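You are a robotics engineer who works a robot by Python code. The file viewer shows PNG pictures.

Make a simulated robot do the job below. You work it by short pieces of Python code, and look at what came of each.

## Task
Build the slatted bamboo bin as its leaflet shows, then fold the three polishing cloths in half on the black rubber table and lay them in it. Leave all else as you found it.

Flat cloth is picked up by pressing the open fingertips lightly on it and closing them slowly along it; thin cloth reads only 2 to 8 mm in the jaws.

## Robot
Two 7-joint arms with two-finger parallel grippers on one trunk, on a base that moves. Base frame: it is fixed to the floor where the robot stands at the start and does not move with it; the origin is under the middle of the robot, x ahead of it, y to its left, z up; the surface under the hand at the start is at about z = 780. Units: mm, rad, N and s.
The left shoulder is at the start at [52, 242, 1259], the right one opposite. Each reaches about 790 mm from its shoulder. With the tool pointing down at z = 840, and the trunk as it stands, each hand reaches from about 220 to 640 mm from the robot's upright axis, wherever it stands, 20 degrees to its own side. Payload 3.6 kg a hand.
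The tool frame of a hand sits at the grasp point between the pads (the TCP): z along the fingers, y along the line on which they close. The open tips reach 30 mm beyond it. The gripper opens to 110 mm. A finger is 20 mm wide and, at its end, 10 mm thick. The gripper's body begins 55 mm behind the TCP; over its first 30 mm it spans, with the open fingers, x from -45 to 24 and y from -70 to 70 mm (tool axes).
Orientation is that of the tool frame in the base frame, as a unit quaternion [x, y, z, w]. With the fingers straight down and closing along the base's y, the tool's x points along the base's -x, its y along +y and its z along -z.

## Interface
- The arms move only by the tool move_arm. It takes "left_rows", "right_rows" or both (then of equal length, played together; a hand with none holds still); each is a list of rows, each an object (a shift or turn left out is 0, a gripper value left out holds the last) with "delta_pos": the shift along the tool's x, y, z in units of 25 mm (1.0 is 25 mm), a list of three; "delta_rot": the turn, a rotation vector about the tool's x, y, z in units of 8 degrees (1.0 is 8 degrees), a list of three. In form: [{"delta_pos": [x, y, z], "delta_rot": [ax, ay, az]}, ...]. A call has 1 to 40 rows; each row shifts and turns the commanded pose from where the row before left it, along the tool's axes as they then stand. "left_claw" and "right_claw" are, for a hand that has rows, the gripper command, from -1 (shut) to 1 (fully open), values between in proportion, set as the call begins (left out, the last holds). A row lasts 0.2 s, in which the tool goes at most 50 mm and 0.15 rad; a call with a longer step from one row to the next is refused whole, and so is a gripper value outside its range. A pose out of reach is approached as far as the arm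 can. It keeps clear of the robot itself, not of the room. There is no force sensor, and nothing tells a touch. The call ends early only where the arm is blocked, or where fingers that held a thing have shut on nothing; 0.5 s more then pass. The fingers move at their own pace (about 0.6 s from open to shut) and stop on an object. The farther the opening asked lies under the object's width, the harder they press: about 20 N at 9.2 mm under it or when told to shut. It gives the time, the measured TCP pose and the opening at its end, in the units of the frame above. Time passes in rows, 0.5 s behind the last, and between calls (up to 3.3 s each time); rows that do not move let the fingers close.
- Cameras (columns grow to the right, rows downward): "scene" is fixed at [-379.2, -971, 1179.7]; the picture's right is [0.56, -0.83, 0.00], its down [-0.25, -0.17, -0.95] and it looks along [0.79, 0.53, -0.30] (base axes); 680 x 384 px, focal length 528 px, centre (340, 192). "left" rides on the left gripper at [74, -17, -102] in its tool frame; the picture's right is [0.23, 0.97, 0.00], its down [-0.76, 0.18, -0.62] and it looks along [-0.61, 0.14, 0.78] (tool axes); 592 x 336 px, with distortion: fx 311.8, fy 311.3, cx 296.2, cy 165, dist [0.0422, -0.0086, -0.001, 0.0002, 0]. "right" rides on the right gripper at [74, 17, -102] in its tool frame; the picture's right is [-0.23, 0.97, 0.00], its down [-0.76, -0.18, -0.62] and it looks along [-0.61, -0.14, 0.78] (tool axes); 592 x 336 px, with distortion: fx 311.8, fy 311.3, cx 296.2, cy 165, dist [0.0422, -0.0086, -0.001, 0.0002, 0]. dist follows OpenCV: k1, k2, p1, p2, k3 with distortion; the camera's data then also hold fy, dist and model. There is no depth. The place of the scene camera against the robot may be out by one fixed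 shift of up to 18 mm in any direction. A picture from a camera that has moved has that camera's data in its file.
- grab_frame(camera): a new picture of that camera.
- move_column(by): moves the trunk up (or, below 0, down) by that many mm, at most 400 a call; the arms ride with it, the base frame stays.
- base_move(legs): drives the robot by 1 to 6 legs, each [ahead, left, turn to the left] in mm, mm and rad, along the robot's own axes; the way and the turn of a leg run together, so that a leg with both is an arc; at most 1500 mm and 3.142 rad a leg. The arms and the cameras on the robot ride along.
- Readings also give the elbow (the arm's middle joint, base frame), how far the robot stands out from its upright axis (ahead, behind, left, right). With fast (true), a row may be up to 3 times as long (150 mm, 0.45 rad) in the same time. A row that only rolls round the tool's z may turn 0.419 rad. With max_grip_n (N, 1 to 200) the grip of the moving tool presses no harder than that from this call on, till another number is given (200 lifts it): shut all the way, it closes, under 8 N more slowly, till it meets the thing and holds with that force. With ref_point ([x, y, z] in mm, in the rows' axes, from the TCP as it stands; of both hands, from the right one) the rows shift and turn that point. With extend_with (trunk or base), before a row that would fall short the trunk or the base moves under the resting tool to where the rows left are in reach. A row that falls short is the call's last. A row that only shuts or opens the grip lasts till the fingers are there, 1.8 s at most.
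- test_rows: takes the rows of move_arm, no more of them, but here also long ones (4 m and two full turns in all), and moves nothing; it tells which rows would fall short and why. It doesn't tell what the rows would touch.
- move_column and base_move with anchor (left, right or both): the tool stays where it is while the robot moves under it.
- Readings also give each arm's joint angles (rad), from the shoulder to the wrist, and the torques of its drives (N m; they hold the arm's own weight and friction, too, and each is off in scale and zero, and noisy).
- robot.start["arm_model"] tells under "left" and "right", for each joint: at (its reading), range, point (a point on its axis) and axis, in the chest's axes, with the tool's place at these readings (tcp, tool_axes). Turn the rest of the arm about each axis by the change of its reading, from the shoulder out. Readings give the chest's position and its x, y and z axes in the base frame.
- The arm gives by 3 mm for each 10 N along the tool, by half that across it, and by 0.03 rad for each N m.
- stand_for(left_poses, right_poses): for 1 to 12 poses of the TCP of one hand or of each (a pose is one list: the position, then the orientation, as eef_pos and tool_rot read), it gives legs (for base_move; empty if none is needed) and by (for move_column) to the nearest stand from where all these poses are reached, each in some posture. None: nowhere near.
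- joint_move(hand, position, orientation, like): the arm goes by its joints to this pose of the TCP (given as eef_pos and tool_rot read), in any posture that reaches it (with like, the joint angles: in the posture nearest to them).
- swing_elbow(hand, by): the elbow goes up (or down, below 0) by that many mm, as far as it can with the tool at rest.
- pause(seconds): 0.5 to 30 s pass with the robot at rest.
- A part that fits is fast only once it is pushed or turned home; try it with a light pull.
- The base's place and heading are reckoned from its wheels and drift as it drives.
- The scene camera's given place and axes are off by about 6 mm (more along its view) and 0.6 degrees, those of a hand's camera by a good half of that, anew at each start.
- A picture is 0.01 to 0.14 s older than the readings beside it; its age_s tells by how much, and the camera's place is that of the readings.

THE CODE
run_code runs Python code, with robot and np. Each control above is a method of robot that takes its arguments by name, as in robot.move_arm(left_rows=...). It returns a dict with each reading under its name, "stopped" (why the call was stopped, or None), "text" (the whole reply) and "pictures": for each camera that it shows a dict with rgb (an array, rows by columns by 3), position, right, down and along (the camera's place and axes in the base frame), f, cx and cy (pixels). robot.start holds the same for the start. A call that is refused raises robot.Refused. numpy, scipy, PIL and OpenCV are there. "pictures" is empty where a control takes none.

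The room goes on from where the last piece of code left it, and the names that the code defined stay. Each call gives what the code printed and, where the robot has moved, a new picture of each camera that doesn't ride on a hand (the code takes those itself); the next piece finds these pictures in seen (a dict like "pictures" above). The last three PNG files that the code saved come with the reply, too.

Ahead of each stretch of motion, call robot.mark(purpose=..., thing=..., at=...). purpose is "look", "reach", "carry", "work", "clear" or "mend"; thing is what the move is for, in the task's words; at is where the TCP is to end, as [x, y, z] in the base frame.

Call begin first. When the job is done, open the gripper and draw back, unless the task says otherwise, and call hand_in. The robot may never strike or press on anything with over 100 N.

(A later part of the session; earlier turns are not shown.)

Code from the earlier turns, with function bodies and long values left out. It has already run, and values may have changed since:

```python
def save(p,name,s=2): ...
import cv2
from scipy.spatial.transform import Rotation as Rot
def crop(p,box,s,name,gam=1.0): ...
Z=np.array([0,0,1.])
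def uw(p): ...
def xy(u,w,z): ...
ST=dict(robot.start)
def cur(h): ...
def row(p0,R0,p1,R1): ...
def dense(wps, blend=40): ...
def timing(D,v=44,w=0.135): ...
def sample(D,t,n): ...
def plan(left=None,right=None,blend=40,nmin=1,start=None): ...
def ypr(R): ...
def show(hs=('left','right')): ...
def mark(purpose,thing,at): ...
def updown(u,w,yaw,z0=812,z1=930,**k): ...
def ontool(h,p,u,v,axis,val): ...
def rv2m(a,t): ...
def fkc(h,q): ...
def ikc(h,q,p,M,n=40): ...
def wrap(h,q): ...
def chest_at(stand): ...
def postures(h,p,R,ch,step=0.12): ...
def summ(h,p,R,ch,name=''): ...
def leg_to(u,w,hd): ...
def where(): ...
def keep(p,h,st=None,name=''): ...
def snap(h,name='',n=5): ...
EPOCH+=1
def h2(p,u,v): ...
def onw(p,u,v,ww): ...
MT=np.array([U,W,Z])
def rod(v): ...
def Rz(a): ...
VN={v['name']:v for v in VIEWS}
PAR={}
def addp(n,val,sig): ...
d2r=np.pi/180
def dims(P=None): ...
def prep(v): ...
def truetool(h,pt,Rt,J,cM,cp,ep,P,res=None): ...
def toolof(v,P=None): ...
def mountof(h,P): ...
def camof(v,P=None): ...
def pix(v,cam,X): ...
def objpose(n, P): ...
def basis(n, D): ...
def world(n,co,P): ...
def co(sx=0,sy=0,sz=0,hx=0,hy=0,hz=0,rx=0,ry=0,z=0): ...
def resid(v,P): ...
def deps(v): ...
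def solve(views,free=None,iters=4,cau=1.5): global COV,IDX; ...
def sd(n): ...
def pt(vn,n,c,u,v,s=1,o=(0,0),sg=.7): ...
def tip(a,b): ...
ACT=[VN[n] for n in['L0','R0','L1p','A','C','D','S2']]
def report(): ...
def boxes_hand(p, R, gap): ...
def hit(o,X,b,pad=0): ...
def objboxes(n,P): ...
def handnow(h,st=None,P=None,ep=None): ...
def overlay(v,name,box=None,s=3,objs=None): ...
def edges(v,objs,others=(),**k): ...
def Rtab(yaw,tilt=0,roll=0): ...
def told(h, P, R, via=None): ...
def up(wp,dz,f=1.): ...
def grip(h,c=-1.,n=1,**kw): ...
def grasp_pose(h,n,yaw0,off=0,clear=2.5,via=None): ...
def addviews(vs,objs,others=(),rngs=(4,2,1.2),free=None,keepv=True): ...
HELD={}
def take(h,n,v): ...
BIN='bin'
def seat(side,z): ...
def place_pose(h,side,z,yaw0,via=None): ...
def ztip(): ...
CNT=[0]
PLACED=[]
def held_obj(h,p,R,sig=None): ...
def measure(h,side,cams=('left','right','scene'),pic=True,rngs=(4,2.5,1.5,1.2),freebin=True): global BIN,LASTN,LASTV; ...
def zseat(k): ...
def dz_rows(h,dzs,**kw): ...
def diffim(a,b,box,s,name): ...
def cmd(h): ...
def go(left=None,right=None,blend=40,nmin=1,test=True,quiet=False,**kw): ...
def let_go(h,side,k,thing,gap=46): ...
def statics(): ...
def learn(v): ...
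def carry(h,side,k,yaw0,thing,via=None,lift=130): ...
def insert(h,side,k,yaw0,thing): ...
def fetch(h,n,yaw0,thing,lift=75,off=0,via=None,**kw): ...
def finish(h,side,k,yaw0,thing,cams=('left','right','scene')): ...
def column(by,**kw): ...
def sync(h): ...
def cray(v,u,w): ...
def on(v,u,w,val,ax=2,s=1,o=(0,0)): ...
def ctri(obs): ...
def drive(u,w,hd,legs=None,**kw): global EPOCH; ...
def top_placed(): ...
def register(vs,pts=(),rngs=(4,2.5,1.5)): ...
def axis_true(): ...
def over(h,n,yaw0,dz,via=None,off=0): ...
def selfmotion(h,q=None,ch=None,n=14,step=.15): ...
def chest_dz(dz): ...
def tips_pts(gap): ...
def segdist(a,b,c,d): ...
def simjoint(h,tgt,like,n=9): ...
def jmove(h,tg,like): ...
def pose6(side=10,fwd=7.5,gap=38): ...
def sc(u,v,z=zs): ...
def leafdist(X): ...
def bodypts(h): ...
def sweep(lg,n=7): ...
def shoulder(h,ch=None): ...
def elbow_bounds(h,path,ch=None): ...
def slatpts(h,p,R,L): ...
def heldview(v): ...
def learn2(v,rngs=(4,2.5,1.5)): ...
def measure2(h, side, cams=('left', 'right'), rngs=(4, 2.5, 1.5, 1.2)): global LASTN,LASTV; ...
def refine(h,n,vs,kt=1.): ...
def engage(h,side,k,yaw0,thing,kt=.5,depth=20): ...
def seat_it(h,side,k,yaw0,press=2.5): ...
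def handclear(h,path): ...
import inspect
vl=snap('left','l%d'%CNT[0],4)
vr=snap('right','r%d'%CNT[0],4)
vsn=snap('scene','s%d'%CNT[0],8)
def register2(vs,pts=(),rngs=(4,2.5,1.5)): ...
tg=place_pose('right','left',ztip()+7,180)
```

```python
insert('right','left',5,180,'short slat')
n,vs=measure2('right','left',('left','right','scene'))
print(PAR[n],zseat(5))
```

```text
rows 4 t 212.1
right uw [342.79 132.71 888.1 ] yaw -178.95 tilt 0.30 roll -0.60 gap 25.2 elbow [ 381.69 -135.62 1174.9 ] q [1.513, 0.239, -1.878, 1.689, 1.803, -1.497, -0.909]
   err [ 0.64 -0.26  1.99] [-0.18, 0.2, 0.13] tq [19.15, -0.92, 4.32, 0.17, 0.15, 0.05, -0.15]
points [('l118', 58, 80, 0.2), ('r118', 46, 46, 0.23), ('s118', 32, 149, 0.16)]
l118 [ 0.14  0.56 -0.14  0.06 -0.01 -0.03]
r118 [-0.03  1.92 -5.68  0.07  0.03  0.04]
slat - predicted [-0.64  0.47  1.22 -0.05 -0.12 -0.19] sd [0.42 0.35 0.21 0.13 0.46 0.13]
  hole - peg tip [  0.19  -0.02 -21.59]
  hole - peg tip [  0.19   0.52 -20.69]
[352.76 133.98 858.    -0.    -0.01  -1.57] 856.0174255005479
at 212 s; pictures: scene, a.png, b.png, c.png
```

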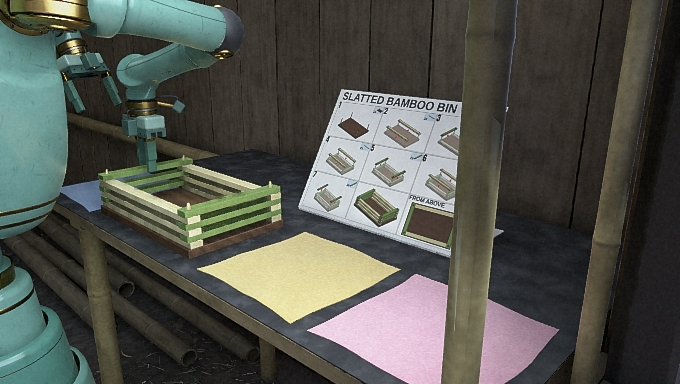

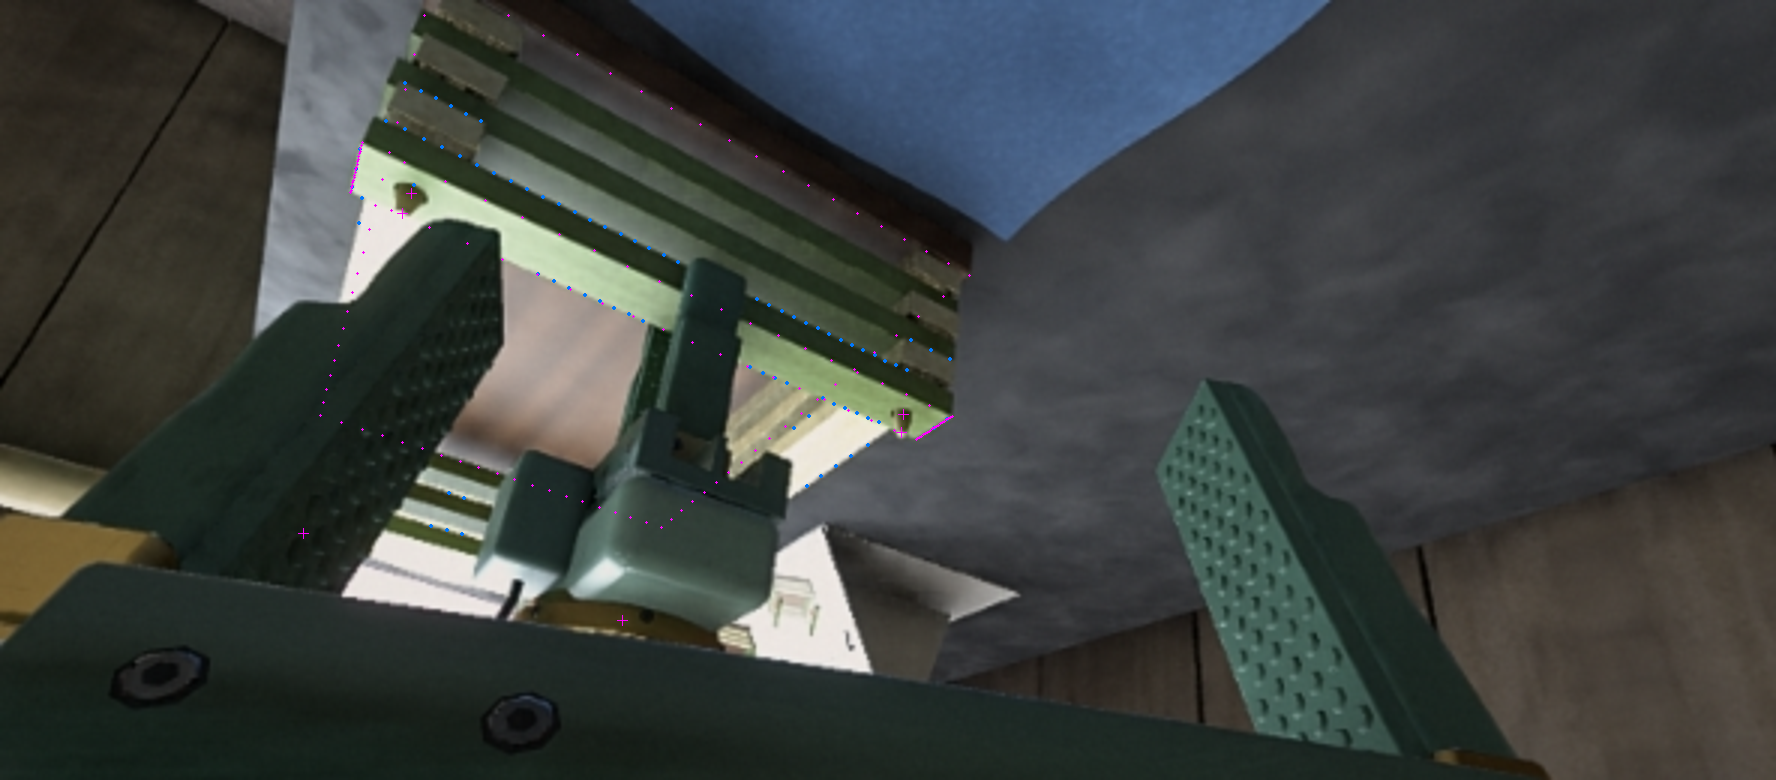

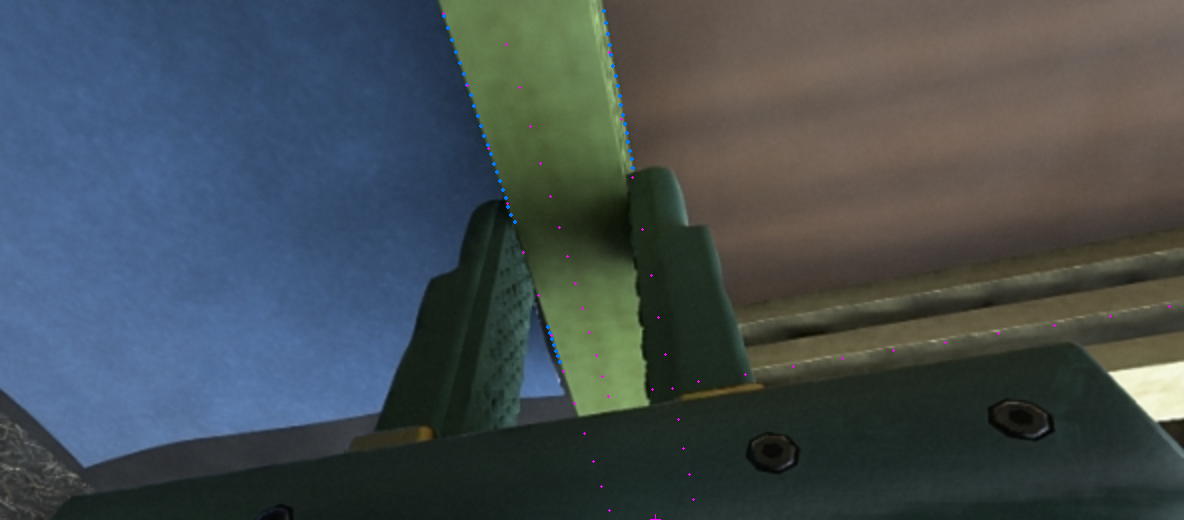

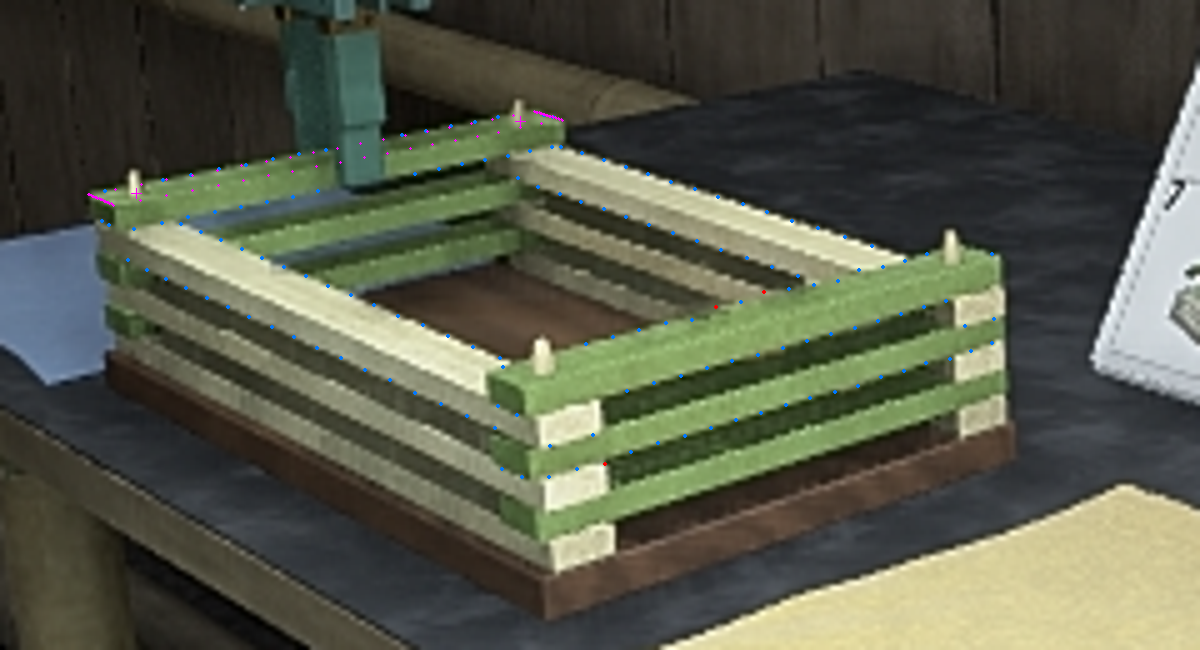

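```python
let_go('right','left',5,'short slat')
CNT[0]+=1
vl=snap('left','l%d'%CNT[0],4); vr=snap('right','r%d'%CNT[0],4); vsn=snap('scene','s%d'%CNT[0],8)
register2([vl,vsn])
for n in PLACED: print(n,PAR[n][:3],PAR[n][3:]/d2r)
prep(vr); VN[vr['name']]=vr
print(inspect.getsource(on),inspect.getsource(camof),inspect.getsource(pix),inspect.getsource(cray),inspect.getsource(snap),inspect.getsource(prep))
```

```text
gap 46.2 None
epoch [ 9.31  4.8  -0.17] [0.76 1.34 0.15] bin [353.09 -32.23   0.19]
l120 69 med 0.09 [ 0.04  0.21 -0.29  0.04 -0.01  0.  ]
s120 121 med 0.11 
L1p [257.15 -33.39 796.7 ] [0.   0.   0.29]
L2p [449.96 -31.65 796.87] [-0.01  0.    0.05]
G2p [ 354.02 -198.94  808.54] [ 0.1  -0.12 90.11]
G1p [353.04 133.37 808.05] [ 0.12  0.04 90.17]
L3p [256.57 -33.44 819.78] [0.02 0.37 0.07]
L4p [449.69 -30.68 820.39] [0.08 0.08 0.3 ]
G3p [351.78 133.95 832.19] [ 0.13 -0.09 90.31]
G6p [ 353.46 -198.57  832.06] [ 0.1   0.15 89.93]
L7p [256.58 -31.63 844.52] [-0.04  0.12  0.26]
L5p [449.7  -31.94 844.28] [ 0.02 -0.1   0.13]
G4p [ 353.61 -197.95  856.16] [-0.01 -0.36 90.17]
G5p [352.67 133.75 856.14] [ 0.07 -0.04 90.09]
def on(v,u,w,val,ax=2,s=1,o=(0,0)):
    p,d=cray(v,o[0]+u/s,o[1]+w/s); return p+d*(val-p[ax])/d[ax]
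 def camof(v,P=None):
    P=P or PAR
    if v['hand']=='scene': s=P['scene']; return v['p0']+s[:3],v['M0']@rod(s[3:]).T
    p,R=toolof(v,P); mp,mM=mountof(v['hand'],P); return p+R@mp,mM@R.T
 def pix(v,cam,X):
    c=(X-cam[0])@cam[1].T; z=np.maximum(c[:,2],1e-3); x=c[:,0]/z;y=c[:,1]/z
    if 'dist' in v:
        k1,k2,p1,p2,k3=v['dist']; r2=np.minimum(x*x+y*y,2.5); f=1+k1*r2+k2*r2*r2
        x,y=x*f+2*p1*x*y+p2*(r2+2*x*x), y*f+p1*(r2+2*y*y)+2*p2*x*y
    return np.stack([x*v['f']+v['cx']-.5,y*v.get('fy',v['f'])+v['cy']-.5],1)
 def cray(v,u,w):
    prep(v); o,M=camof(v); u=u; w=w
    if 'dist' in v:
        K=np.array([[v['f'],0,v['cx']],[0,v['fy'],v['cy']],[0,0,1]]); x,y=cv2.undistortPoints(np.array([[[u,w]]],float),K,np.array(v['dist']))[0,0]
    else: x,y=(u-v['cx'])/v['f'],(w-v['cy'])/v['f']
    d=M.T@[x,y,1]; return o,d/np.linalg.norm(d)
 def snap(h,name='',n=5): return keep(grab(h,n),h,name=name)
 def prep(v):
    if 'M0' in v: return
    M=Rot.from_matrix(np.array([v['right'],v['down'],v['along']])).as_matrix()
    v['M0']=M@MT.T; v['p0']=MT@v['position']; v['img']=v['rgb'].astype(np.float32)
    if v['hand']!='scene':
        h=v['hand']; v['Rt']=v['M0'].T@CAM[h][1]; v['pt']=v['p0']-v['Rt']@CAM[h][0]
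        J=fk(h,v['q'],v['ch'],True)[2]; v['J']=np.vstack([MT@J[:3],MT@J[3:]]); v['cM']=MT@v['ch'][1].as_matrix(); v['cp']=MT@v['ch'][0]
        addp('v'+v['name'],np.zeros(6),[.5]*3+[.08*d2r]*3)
at 213 s; pictures: scene
```

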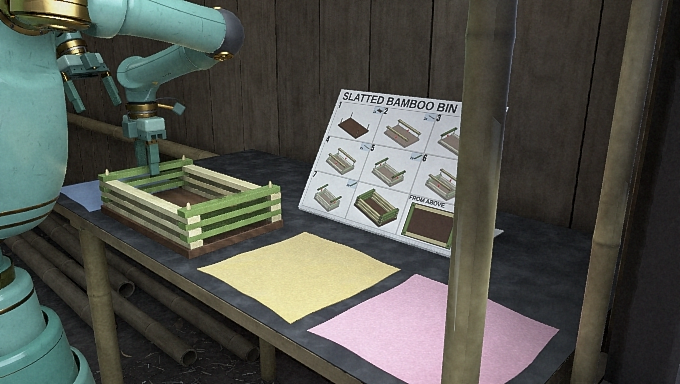

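```python
from PIL import Image, ImageDraw
def top(v,box,z=780.5,s=2):
    # calibrated top view: up = +u, left = +w
    prep(v); u0,u1,w0,w1=box; uu=np.arange(u1,u0,-1/s); ww=np.arange(w1,w0,-1/s); A,B=np.meshgrid(uu,ww,indexing='ij')
    X=np.stack([A.ravel(),B.ravel(),np.full(A.size,z)],1); cam=camof(v); px=pix(v,cam,X).astype(np.float32)
    c=(X-cam[0])@cam[1].T; bad=(c[:,2]<1)|((c[:,0]**2+c[:,1]**2)>2*c[:,2]**2); px[bad]=-10
    return cv2.remap(v['rgb'].astype(np.uint8),px[:,0].reshape(A.shape),px[:,1].reshape(A.shape),cv2.INTER_LINEAR)
def grid(im,box,s=2,step=50):
    u0,u1,w0,w1=box; I=Image.fromarray(im); d=ImageDraw.Draw(I,'RGBA')
    for u in range(int(np.ceil(u0/step)*step),u1,step): y=(u1-u)*s; d.line([0,y,I.width,y],fill=(255,0,0,90)); d.text((2,y),str(u),fill=(255,255,255))
    for w in range(int(np.ceil(w0/step)*step),w1,step): x=(w1-w)*s; d.line([x,0,x,I.height],fill=(255,0,0,90)); d.text((x+2,2),str(w),fill=(255,255,255))
    return I
def cmask(im,col):
    h=cv2.cvtColor(im,cv2.COLOR_RGB2HSV).astype(int); H,S,V=h[...,0],h[...,1],h[...,2]
    if col=='blue': return (H>100)&(H<118)&(S>75)&(V>55)
    if col=='yellow': return (H>18)&(H<32)&(S>70)&(V>120)
    if col=='pink': return (H>140)&(H<175)&(S>25)&(V>110)
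BOX={'blue':(180,530,130,460),'yellow':(180,530,-560,-230),'pink':(180,530,-850,-520)}
for col,b in BOX.items():
    sc=sorted([(int(cmask(top(v,b,s=.25),col).sum()*16),k) for k,v in VN.items()],reverse=True)[:8]; print(col,sc)
    ims=[grid(top(VN[k],b),b) for _,k in sc[:4]]
    I=Image.new('RGB',(ims[0].width*2,ims[0].height*2))
    for i,im in enumerate(ims): I.paste(im,((i%2)*im.width,(i//2)*im.height))
    I.save({'blue':'a','yellow':'b','pink':'c'}[col]+'.png')
```

```text
blue [(52496, 'r25'), (52432, 'C'), (48784, 'r1'), (47120, 'r28'), (43696, 'r39'), (43680, 'r4'), (41024, 'r54'), (39552, 'l39')]
yellow [(56448, 's100'), (54800, 's46'), (54736, 's39'), (54592, 's1'), (54528, 's49'), (54528, 's19'), (54512, 's22'), (54496, 's16')]
pink [(60304, 'A'), (46816, 's54'), (46784, 's46'), (46784, 's4'), (46784, 's35'), (46784, 's10'), (46784, 'S2'), (46768, 's49')]
at 213 s; pictures: a.png, b.png, c.png
```

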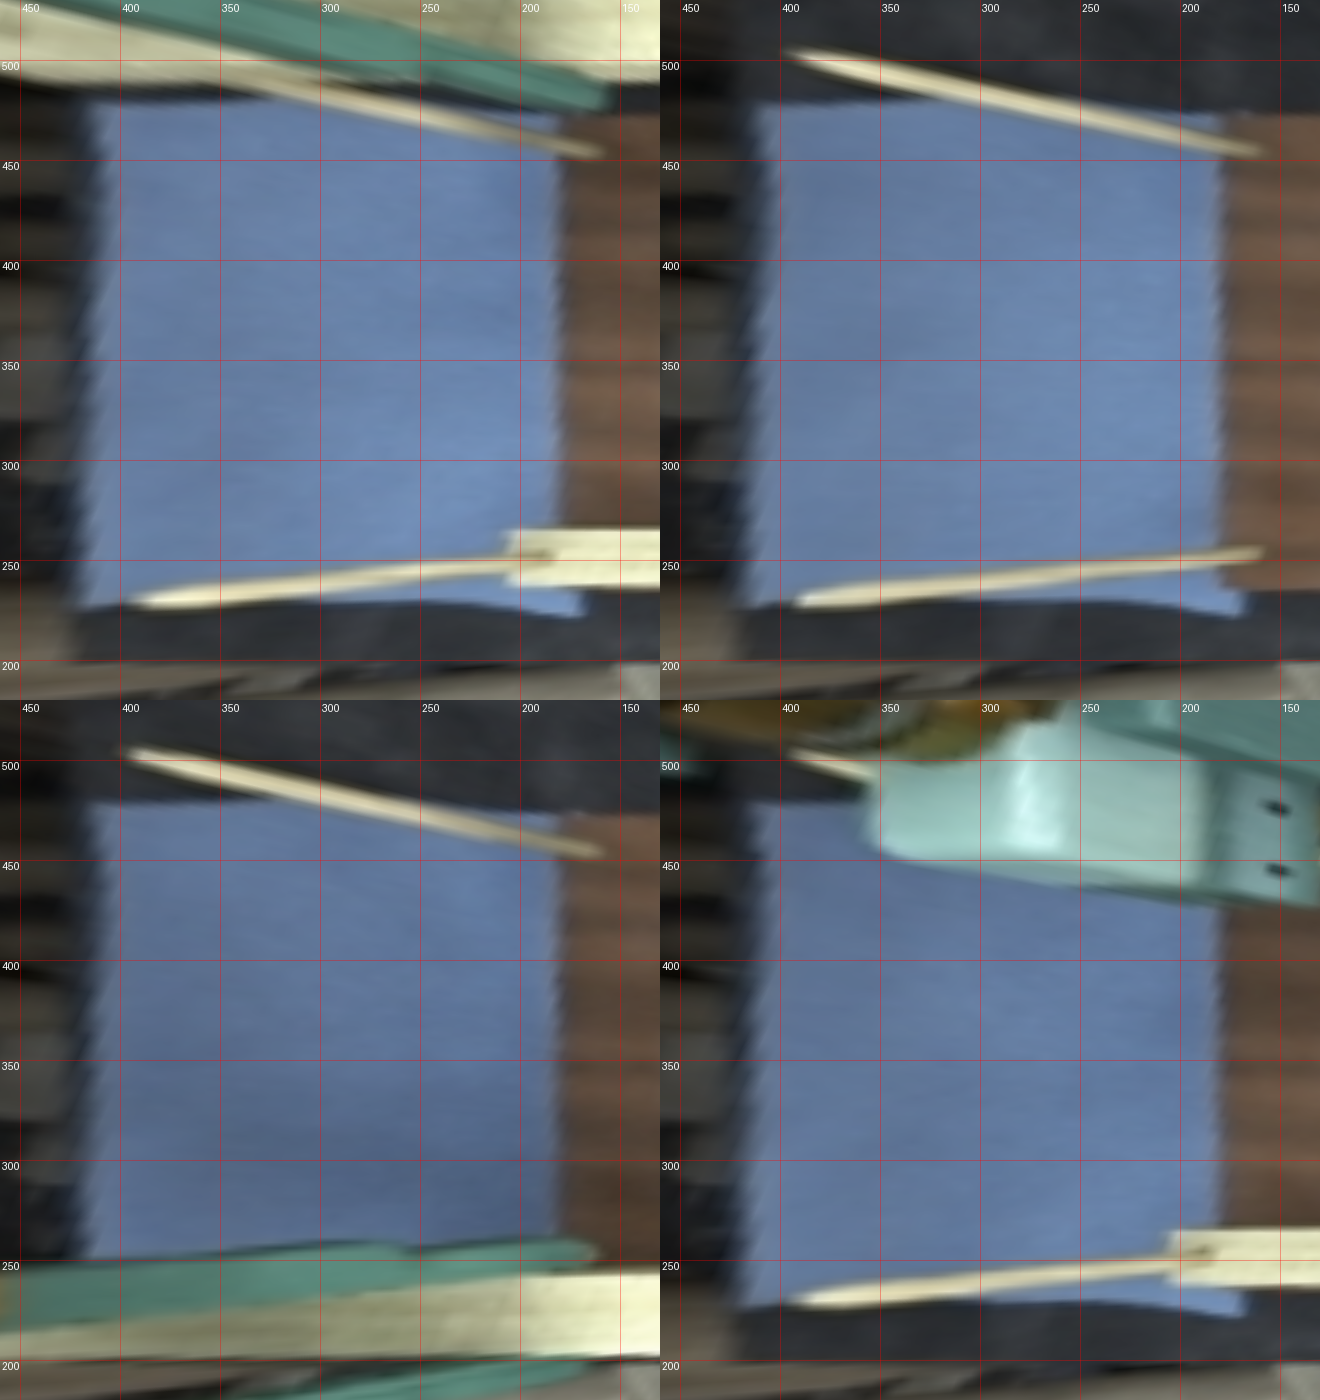

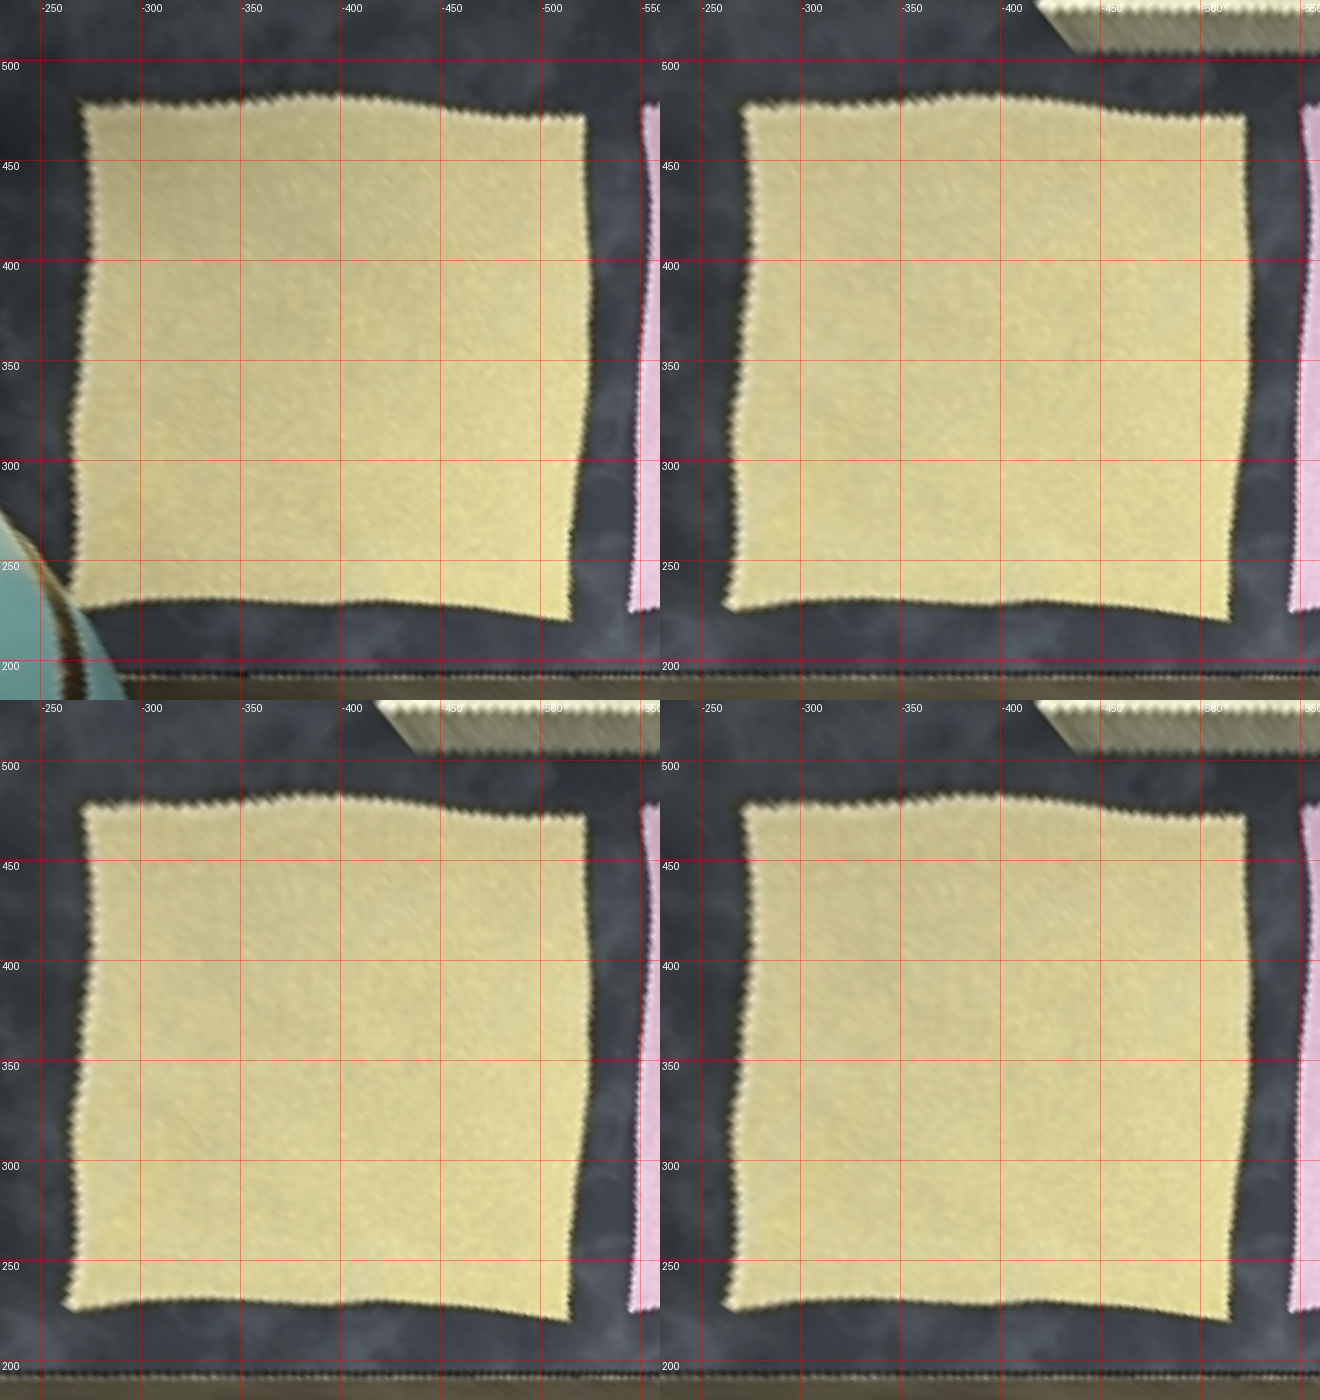

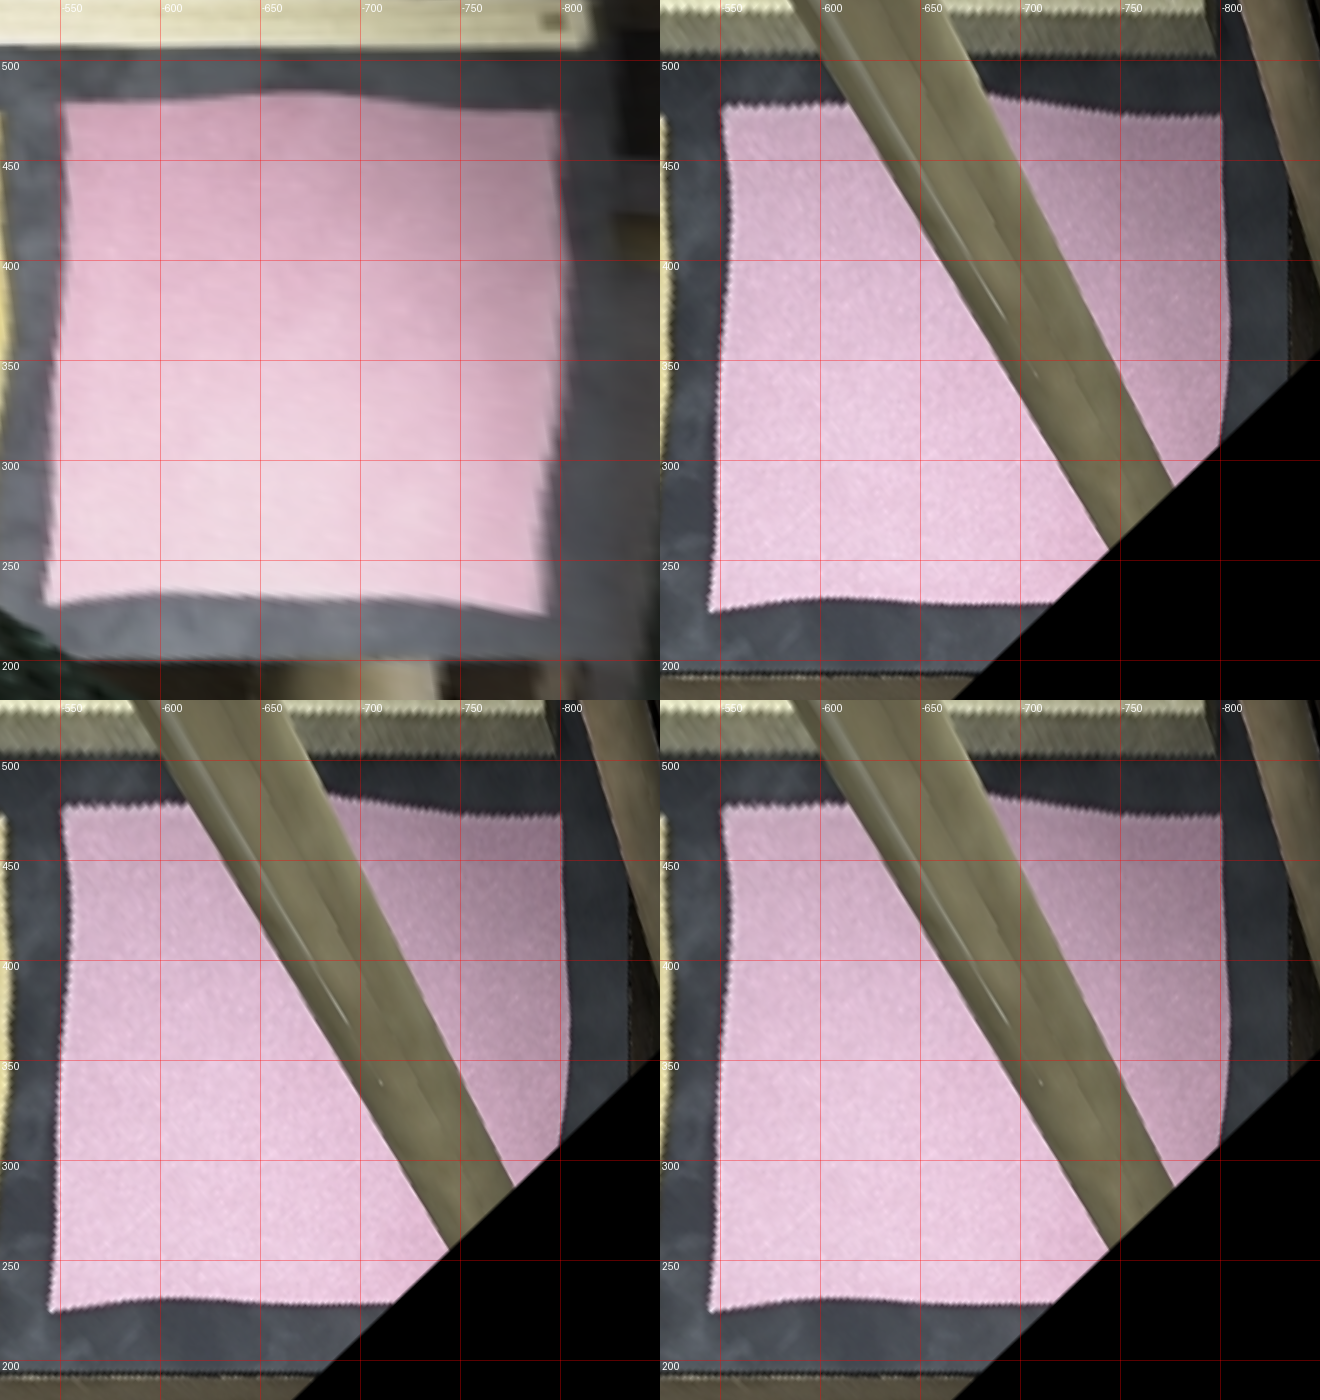

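```python
import matplotlib
print('mpl',matplotlib.__version__)
```

```text
Traceback (most recent call last):
  File "code101", line 1, in <module>
    import matplotlib
ModuleNotFoundError: No module named 'matplotlib'
at 213 s; pictures: none, as the robot has not moved
```

```python
def trace(v,box,axis,s=4,ch=0):
    im=top(v,box,s=s).astype(float)[...,ch]; u0,u1,w0,w1=box
    if axis==0: # edge runs along w: find u
        g=np.abs(np.diff(cv2.GaussianBlur(im,(0,0),2),axis=0)); g=np.maximum(g-0.4*g.max(0),0); y=(g*(np.arange(len(g))[:,None]+.5)).sum(0)/np.maximum(g.sum(0),1e-9)
        return w1-np.arange(im.shape[1])/s,u1-y/s
    g=np.abs(np.diff(cv2.GaussianBlur(im,(0,0),2),axis=1)); g=np.maximum(g-0.4*g.max(1)[:,None],0); x=(g*(np.arange(g.shape[1])[None]+.5)).sum(1)/np.maximum(g.sum(1),1e-9)
    return u1-np.arange(im.shape[0])/s,w1-x/s
I=Image.new('RGB',(1400,900),'white'); d=ImageDraw.Draw(I)
for i,(k,box,ax,ch) in enumerate([('r108',(210,245,-480,-268),0,0),('r108',(232,400,-290,-255),1,0),('r106',(210,245,-500,-268),0,0),('r112',(212,245,250,412),0,2)]):
    a,b=trace(VN[k],box,ax,ch=ch); b=b-np.polyval(np.polyfit(a,b,1),a)
    d.line([((x-a.min())*6,110+i*220-y*25) for x,y in zip(a,b)],fill='black')
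    for t in range(0,240,10): d.line([t*6,200+i*220,t*6,210+i*220],fill='red'); d.text((t*6,190+i*220),str(int(a.min()+t)),fill='blue')
I.save('a.png')
```

```text
at 213 s; pictures: a.png
```

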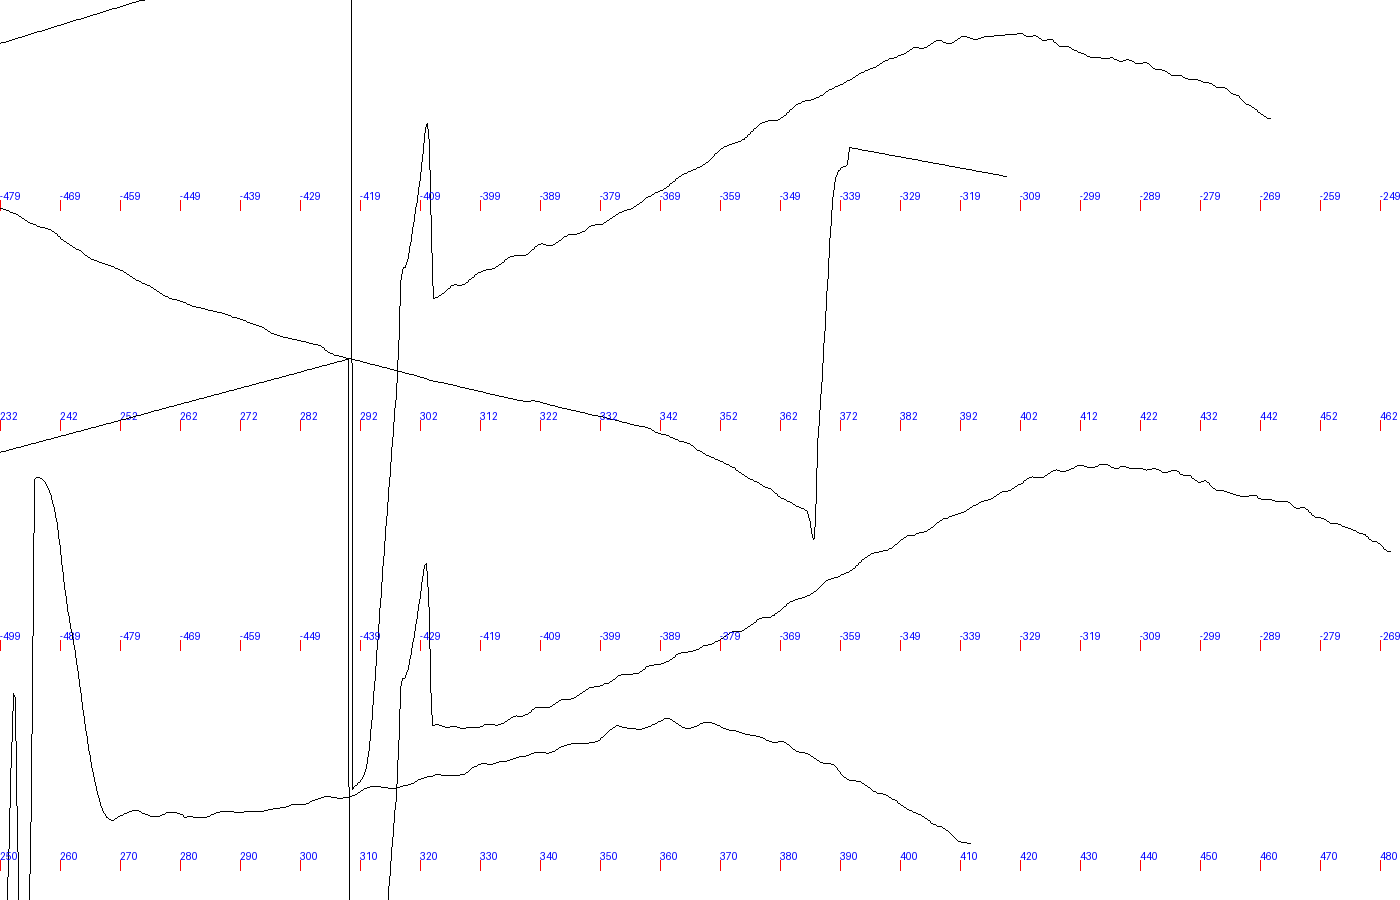

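```python
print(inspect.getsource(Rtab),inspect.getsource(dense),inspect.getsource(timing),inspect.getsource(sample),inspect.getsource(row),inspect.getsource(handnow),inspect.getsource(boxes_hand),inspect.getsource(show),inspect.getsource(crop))
p,R=handnow('right'); c=camof(vsn)
X=np.array([p+R@[74,17,-102],p+R@[74,17,-82],p+R@[94,17,-102],p+R@[94,17,-122],p+R@[0,0,30]]); px=pix(vsn,c,X); print(px)
I=Image.fromarray(vsn['rgb'].astype(np.uint8)).crop((110,70,210,185)).resize((1000,1150),Image.BICUBIC); d=ImageDraw.Draw(I)
for x,y in px: x=(x+.5-110)*10;y=(y+.5-70)*10; d.ellipse([x-4,y-4,x+4,y+4],fill='red')
I.save('a.png')
```

```text
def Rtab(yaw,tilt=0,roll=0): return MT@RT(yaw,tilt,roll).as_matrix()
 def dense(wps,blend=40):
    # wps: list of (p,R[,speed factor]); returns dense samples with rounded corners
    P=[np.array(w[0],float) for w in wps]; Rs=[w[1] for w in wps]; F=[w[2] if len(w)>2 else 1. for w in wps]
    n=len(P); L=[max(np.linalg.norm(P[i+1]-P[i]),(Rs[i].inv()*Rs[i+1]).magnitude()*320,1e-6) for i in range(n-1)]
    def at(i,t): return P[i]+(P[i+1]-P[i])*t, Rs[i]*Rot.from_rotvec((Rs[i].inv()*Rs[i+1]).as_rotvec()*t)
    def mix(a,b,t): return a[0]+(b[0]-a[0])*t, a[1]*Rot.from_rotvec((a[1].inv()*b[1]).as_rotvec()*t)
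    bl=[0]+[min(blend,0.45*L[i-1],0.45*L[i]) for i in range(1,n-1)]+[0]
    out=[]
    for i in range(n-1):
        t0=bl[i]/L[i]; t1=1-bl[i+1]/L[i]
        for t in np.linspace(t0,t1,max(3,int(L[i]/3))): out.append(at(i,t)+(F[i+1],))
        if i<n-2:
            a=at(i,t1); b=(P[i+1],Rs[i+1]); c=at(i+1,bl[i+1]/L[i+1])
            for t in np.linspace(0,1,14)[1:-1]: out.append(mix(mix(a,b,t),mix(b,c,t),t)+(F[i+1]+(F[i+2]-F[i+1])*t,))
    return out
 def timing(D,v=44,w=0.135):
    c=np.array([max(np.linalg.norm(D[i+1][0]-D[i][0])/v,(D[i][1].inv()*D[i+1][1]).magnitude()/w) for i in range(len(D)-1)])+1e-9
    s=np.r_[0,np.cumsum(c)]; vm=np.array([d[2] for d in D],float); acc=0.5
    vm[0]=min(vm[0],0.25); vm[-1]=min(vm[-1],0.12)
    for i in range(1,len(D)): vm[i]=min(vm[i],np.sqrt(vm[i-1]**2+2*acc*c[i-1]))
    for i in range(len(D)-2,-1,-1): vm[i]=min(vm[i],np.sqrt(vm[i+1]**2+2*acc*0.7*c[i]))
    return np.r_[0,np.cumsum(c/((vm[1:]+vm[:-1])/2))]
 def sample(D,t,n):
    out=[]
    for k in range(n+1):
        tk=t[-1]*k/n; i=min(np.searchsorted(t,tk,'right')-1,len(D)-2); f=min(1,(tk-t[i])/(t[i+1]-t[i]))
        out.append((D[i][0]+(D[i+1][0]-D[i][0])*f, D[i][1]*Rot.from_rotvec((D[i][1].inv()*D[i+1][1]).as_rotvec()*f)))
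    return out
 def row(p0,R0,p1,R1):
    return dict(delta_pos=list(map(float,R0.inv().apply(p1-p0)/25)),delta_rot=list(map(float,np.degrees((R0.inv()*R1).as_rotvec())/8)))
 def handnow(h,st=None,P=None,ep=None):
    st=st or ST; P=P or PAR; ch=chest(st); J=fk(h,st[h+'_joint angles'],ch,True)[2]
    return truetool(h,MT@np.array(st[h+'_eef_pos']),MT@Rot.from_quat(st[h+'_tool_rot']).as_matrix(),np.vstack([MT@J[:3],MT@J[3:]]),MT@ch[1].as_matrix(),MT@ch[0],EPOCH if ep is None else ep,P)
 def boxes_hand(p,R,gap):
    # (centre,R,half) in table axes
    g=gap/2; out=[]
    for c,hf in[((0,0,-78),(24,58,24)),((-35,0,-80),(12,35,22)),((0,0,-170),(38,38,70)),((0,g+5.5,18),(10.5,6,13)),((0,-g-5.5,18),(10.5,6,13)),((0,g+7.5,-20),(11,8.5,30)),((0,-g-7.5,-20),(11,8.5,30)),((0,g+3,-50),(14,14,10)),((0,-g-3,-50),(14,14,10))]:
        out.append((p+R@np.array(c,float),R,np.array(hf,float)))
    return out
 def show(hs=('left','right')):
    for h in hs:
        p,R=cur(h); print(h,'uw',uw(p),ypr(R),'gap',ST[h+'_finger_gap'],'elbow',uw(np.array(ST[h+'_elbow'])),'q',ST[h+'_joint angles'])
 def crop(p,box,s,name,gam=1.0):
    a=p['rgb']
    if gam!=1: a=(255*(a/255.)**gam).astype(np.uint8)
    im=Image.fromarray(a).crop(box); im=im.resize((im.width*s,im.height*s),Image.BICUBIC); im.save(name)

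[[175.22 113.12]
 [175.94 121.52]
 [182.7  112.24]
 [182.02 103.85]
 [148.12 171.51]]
at 213 s; pictures: a.png
```

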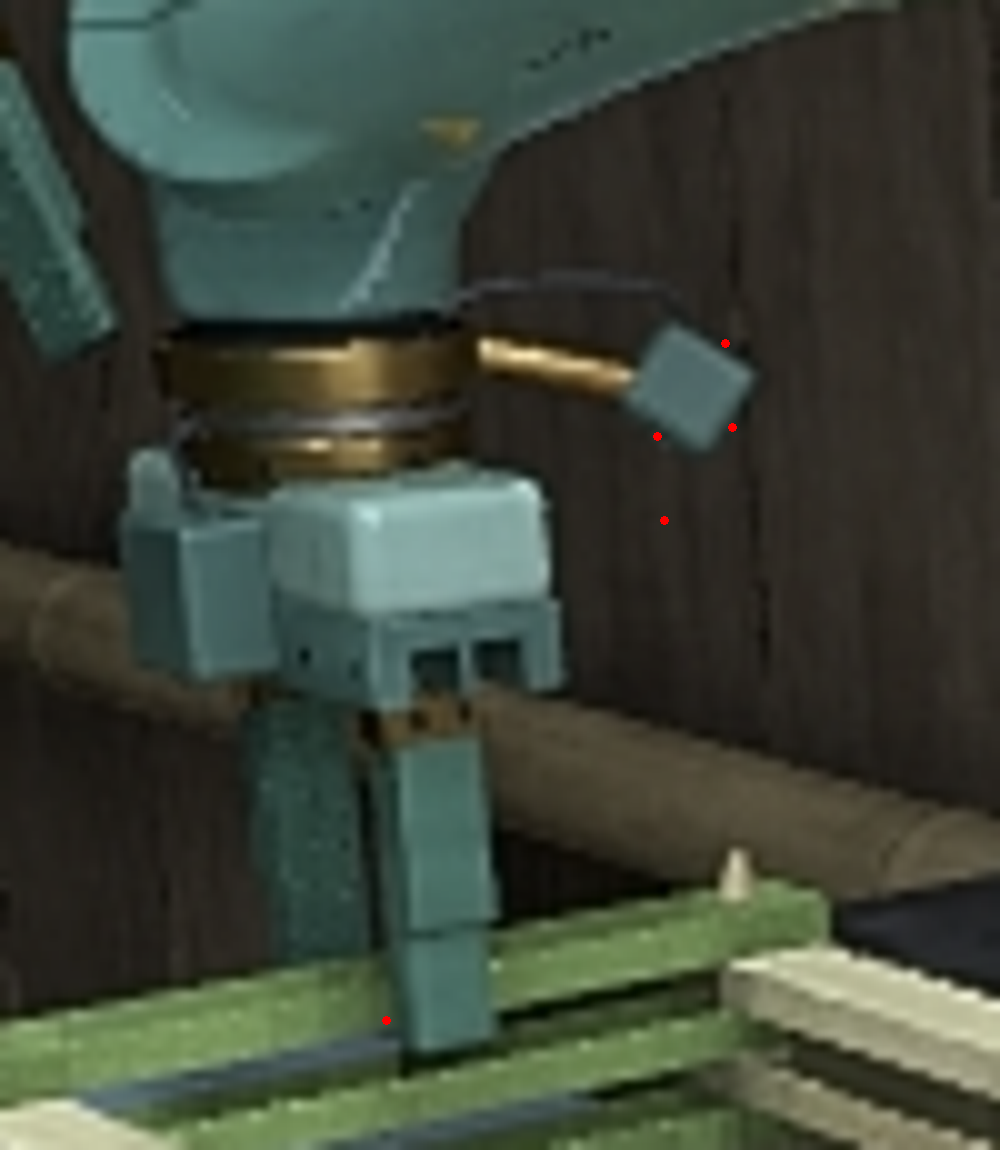

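```python
ZT=778.5
def tool(yaw,lu=0,lw=0):
    # fingers down, body leaning lu degrees toward +u and lw toward +w (table axes)
    return Rot.from_rotvec([-lw*d2r,0,0]).as_matrix()@Rot.from_rotvec([0,lu*d2r,0]).as_matrix()@Rtab(yaw)
def TP(tipp,yaw,lu=0,lw=0):
    R=tool(yaw,lu,lw); return np.array(tipp,float)-30*R[:,2],R
def toldseq(h,poses,sp=None):
    out=[]
    for i,(P,R) in enumerate(poses):
        out.append(told(h,P,R,via=[o[:2] for o in out])+((sp[i],) if sp else (1.,)))
    return out
def tipnow(h):
    p,R=handnow(h); return p+30*R[:,2]
def handpts(h,p,R,gap):
    y=17 if h=='right' else -17
    bx=boxes_hand(p,R,gap)+[(p+R@[83,y,-113],R,np.array([17,13,17.]))]
    G=np.array([[a,b,c] for a in(-1,0,1) for b in(-1,-.5,0,.5,1) for c in(-1,-.5,0,.5,1)])
    return np.vstack([c_+(G*hf)@R_.T for c_,R_,hf in bx])
def bindist(X):
    c=np.array([353.1,-32.2]); m=1e9
    B=[((c[0]+a*96,c[1],826),(13,183,30.5)) for a in(1,-1)]+[((c[0],c[1]+b*166,832),(113,13,36.5)) for b in(1,-1)]+[((c[0]+a*96,c[1]+b*166,838),(4,4,41)) for a in(1,-1) for b in(1,-1)]
    for cc,hf in B: m=min(m,np.linalg.norm(np.maximum(np.abs(X-cc)-hf,0),axis=1).min())
    return m
def report(PL,PR,gap):
    for a,b in zip(PL,PR):
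        A=handpts('left',*a,gap);B=handpts('right',*b,gap)
        from scipy.spatial import cKDTree
        print((a[0]+30*a[1][:,2]).round(),(b[0]+30*b[1][:,2]).round(),'bin %.0f %.0f'%(bindist(A),bindist(B)),'leaf %.0f'%min(leafdist(A),leafdist(B)),'hands %.0f'%cKDTree(A).query(B)[0].min(),'low %.0f'%min(A[:,2].min(),B[:,2].min()),'wmin %.0f'%B[:,1].min())
def rows_of(h,poses,start=None):
    s=[start or cmd(h)]+[p[:2] for p in poses]; return [row(*s[i],*s[i+1]) for i in range(len(s)-1)]
print(np.round(tool(90,-30),2),np.round(tool(-90,0,10),2))
ul,wl,ur,wr=353.5,366,350,212
def foldpath(u,w,yaw,L=104,du=55,lean=-27,end=80,lw=0,n=6):
    P=[TP((u+du*f**1.5,w,ZT+L*f),yaw,0,lw) for f in(.25,.6,1)]
    for f in np.linspace(0,1,n+1)[1:]:
        a=f*end*d2r; P.append(TP((u+du+np.sign(lean)*L*np.sin(a),w,ZT+L*np.cos(a)),yaw,lean*f,lw))
    return P
PL=[TP((ul,wl,ZT+40),-89),TP((ul,wl,ZT),-89)]+foldpath(ul,wl,-89); PR=[TP((ur,wr,ZT+115),91),TP((ur,wr,ZT),91)]+foldpath(ur,wr,91)
report(PL,PR,50)
p0,R0=cmd('right')
TL=toldseq('left',PL); TR=toldseq('right',[(MT@(p0+Z*40),MT@R0.as_matrix())]+PR)
print(robot.test_rows(left_rows=rows_of('left',[cmd('left')]+TL),right_rows=rows_of('right',TR))['text'])
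for t in TL[:2]+TR[:3]: print(uw(t[0]),ypr(t[1]))
```

```text
[[-0.   -0.87  0.5 ]
 [-1.    0.    0.  ]
 [-0.   -0.5  -0.87]] [[-0.    1.    0.  ]
 [ 0.98  0.   -0.17]
 [-0.17 -0.   -0.98]]
[354. 366. 818.] [350. 212. 894.] bin 176 59 leaf 406 hands 68 low 818 wmin 111
[354. 366. 778.] [350. 212. 778.] bin 172 36 leaf 366 hands 60 low 778 wmin 111
[360. 366. 804.] [357. 212. 804.] bin 173 45 leaf 370 hands 60 low 804 wmin 111
[379. 366. 841.] [376. 212. 841.] bin 182 53 leaf 371 hands 60 low 840 wmin 111
[408. 366. 882.] [405. 212. 882.] bin 200 56 leaf 367 hands 60 low 882 wmin 111
[385. 366. 880.] [381. 212. 880.] bin 197 55 leaf 387 hands 60 low 876 wmin 111
[362. 366. 871.] [358. 212. 871.] bin 191 54 leaf 405 hands 60 low 865 wmin 111
[342. 366. 858.] [338. 212. 858.] bin 184 53 leaf 413 hands 60 low 849 wmin 111
[325. 366. 841.] [322. 212. 841.] bin 177 50 leaf 419 hands 60 low 828 wmin 111
[313. 366. 820.] [310. 212. 820.] bin 171 44 leaf 423 hands 60 low 805 wmin 111
[306. 366. 797.] [303. 212. 797.] bin 168 30 leaf 425 hands 60 low 779 wmin 111
every row is in reach
[344.86 363.82 850.44] yaw -88.71 tilt -0.17 roll -0.22
[344.92 363.87 810.39] yaw -88.70 tilt -0.16 roll -0.19
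[331.3  130.81 926.57] yaw -178.54 tilt 0.10 roll -0.55
[338.69 209.72 923.92] yaw 91.54 tilt -0.17 roll 0.08
[338.37 210.25 809.54] yaw 91.57 tilt -0.08 roll 0.07
at 213 s; pictures: scene
```

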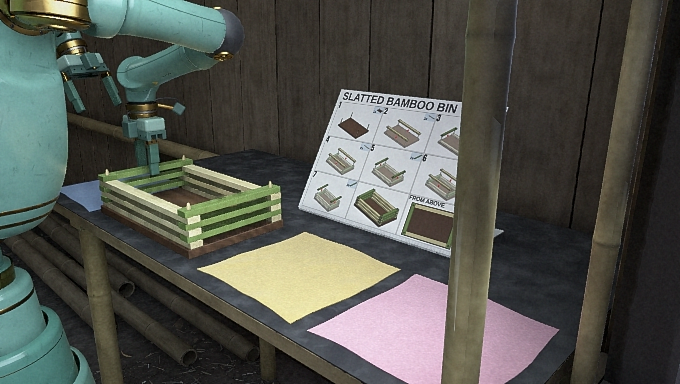

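```python
ul,wl,ur,wr=353.5,370,350,208
p0,R0=cmd('right'); v0=[(p0+Z*42,R0,.7)]
gl=told('left',*TP((ul,wl,ZT-.5),-89)); gr=told('right',*TP((ur,wr,ZT-.5),91),via=[v0[0][:2]])
WL=[up(gl,110,1),up(gl,14,.8),up(gl,0,.2)]; WR=v0+[up(gr,112,1),up(gr,14,.8),up(gr,0,.2)]
rows,paths=plan(WL,WR,40,1,{h:cmd(h) for h in('left','right')})
off={h:handnow(h)[0]-MT@cur(h)[0] for h in('left','right')}
report([(MT@p+off['left'],MT@R.as_matrix()) for p,R in paths['left']],[(MT@p+off['right'],MT@R.as_matrix()) for p,R in paths['right']],50)
print(robot.test_rows(**rows)['text'])
```

```text
[331. 306. 992.] [353. 135. 856.] bin 186 10 leaf 326 hands 94 low 854 wmin 77
[332. 309. 987.] [353. 135. 877.] bin 185 13 leaf 332 hands 97 low 876 wmin 77
[334. 314. 979.] [353. 139. 897.] bin 184 28 leaf 336 hands 98 low 896 wmin 80
[337. 321. 967.] [353. 145. 897.] bin 183 27 leaf 335 hands 100 low 895 wmin 84
[339. 329. 953.] [352. 151. 896.] bin 184 27 leaf 335 hands 94 low 895 wmin 89
[342. 337. 940.] [352. 158. 895.] bin 187 26 leaf 338 hands 91 low 894 wmin 86
[345. 345. 927.] [352. 164. 895.] bin 192 25 leaf 342 hands 89 low 894 wmin 83
[348. 354. 914.] [351. 170. 894.] bin 197 25 leaf 348 hands 86 low 893 wmin 81
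[351. 362. 900.] [351. 177. 893.] bin 204 24 leaf 355 hands 84 low 892 wmin 81
[353. 368. 879.] [351. 183. 893.] bin 200 25 leaf 361 hands 80 low 878 wmin 83
[354. 370. 860.] [350. 190. 892.] bin 192 29 leaf 370 hands 77 low 859 wmin 86
[354. 370. 841.] [350. 196. 892.] bin 186 36 leaf 379 hands 73 low 840 wmin 92
[354. 370. 822.] [350. 202. 891.] bin 181 45 leaf 390 hands 74 low 821 wmin 99
[354. 370. 806.] [349. 208. 871.] bin 177 49 leaf 394 hands 71 low 805 wmin 107
[354. 370. 794.] [349. 208. 835.] bin 176 49 leaf 383 hands 68 low 793 wmin 108
[354. 370. 787.] [349. 208. 804.] bin 176 41 leaf 372 hands 68 low 786 wmin 108
[354. 370. 782.] [349. 208. 787.] bin 176 36 leaf 366 hands 68 low 781 wmin 108
[354. 370. 778.] [349. 208. 778.] bin 176 36 leaf 363 hands 68 low 777 wmin 108
every row is in reach
at 213 s; pictures: scene
```

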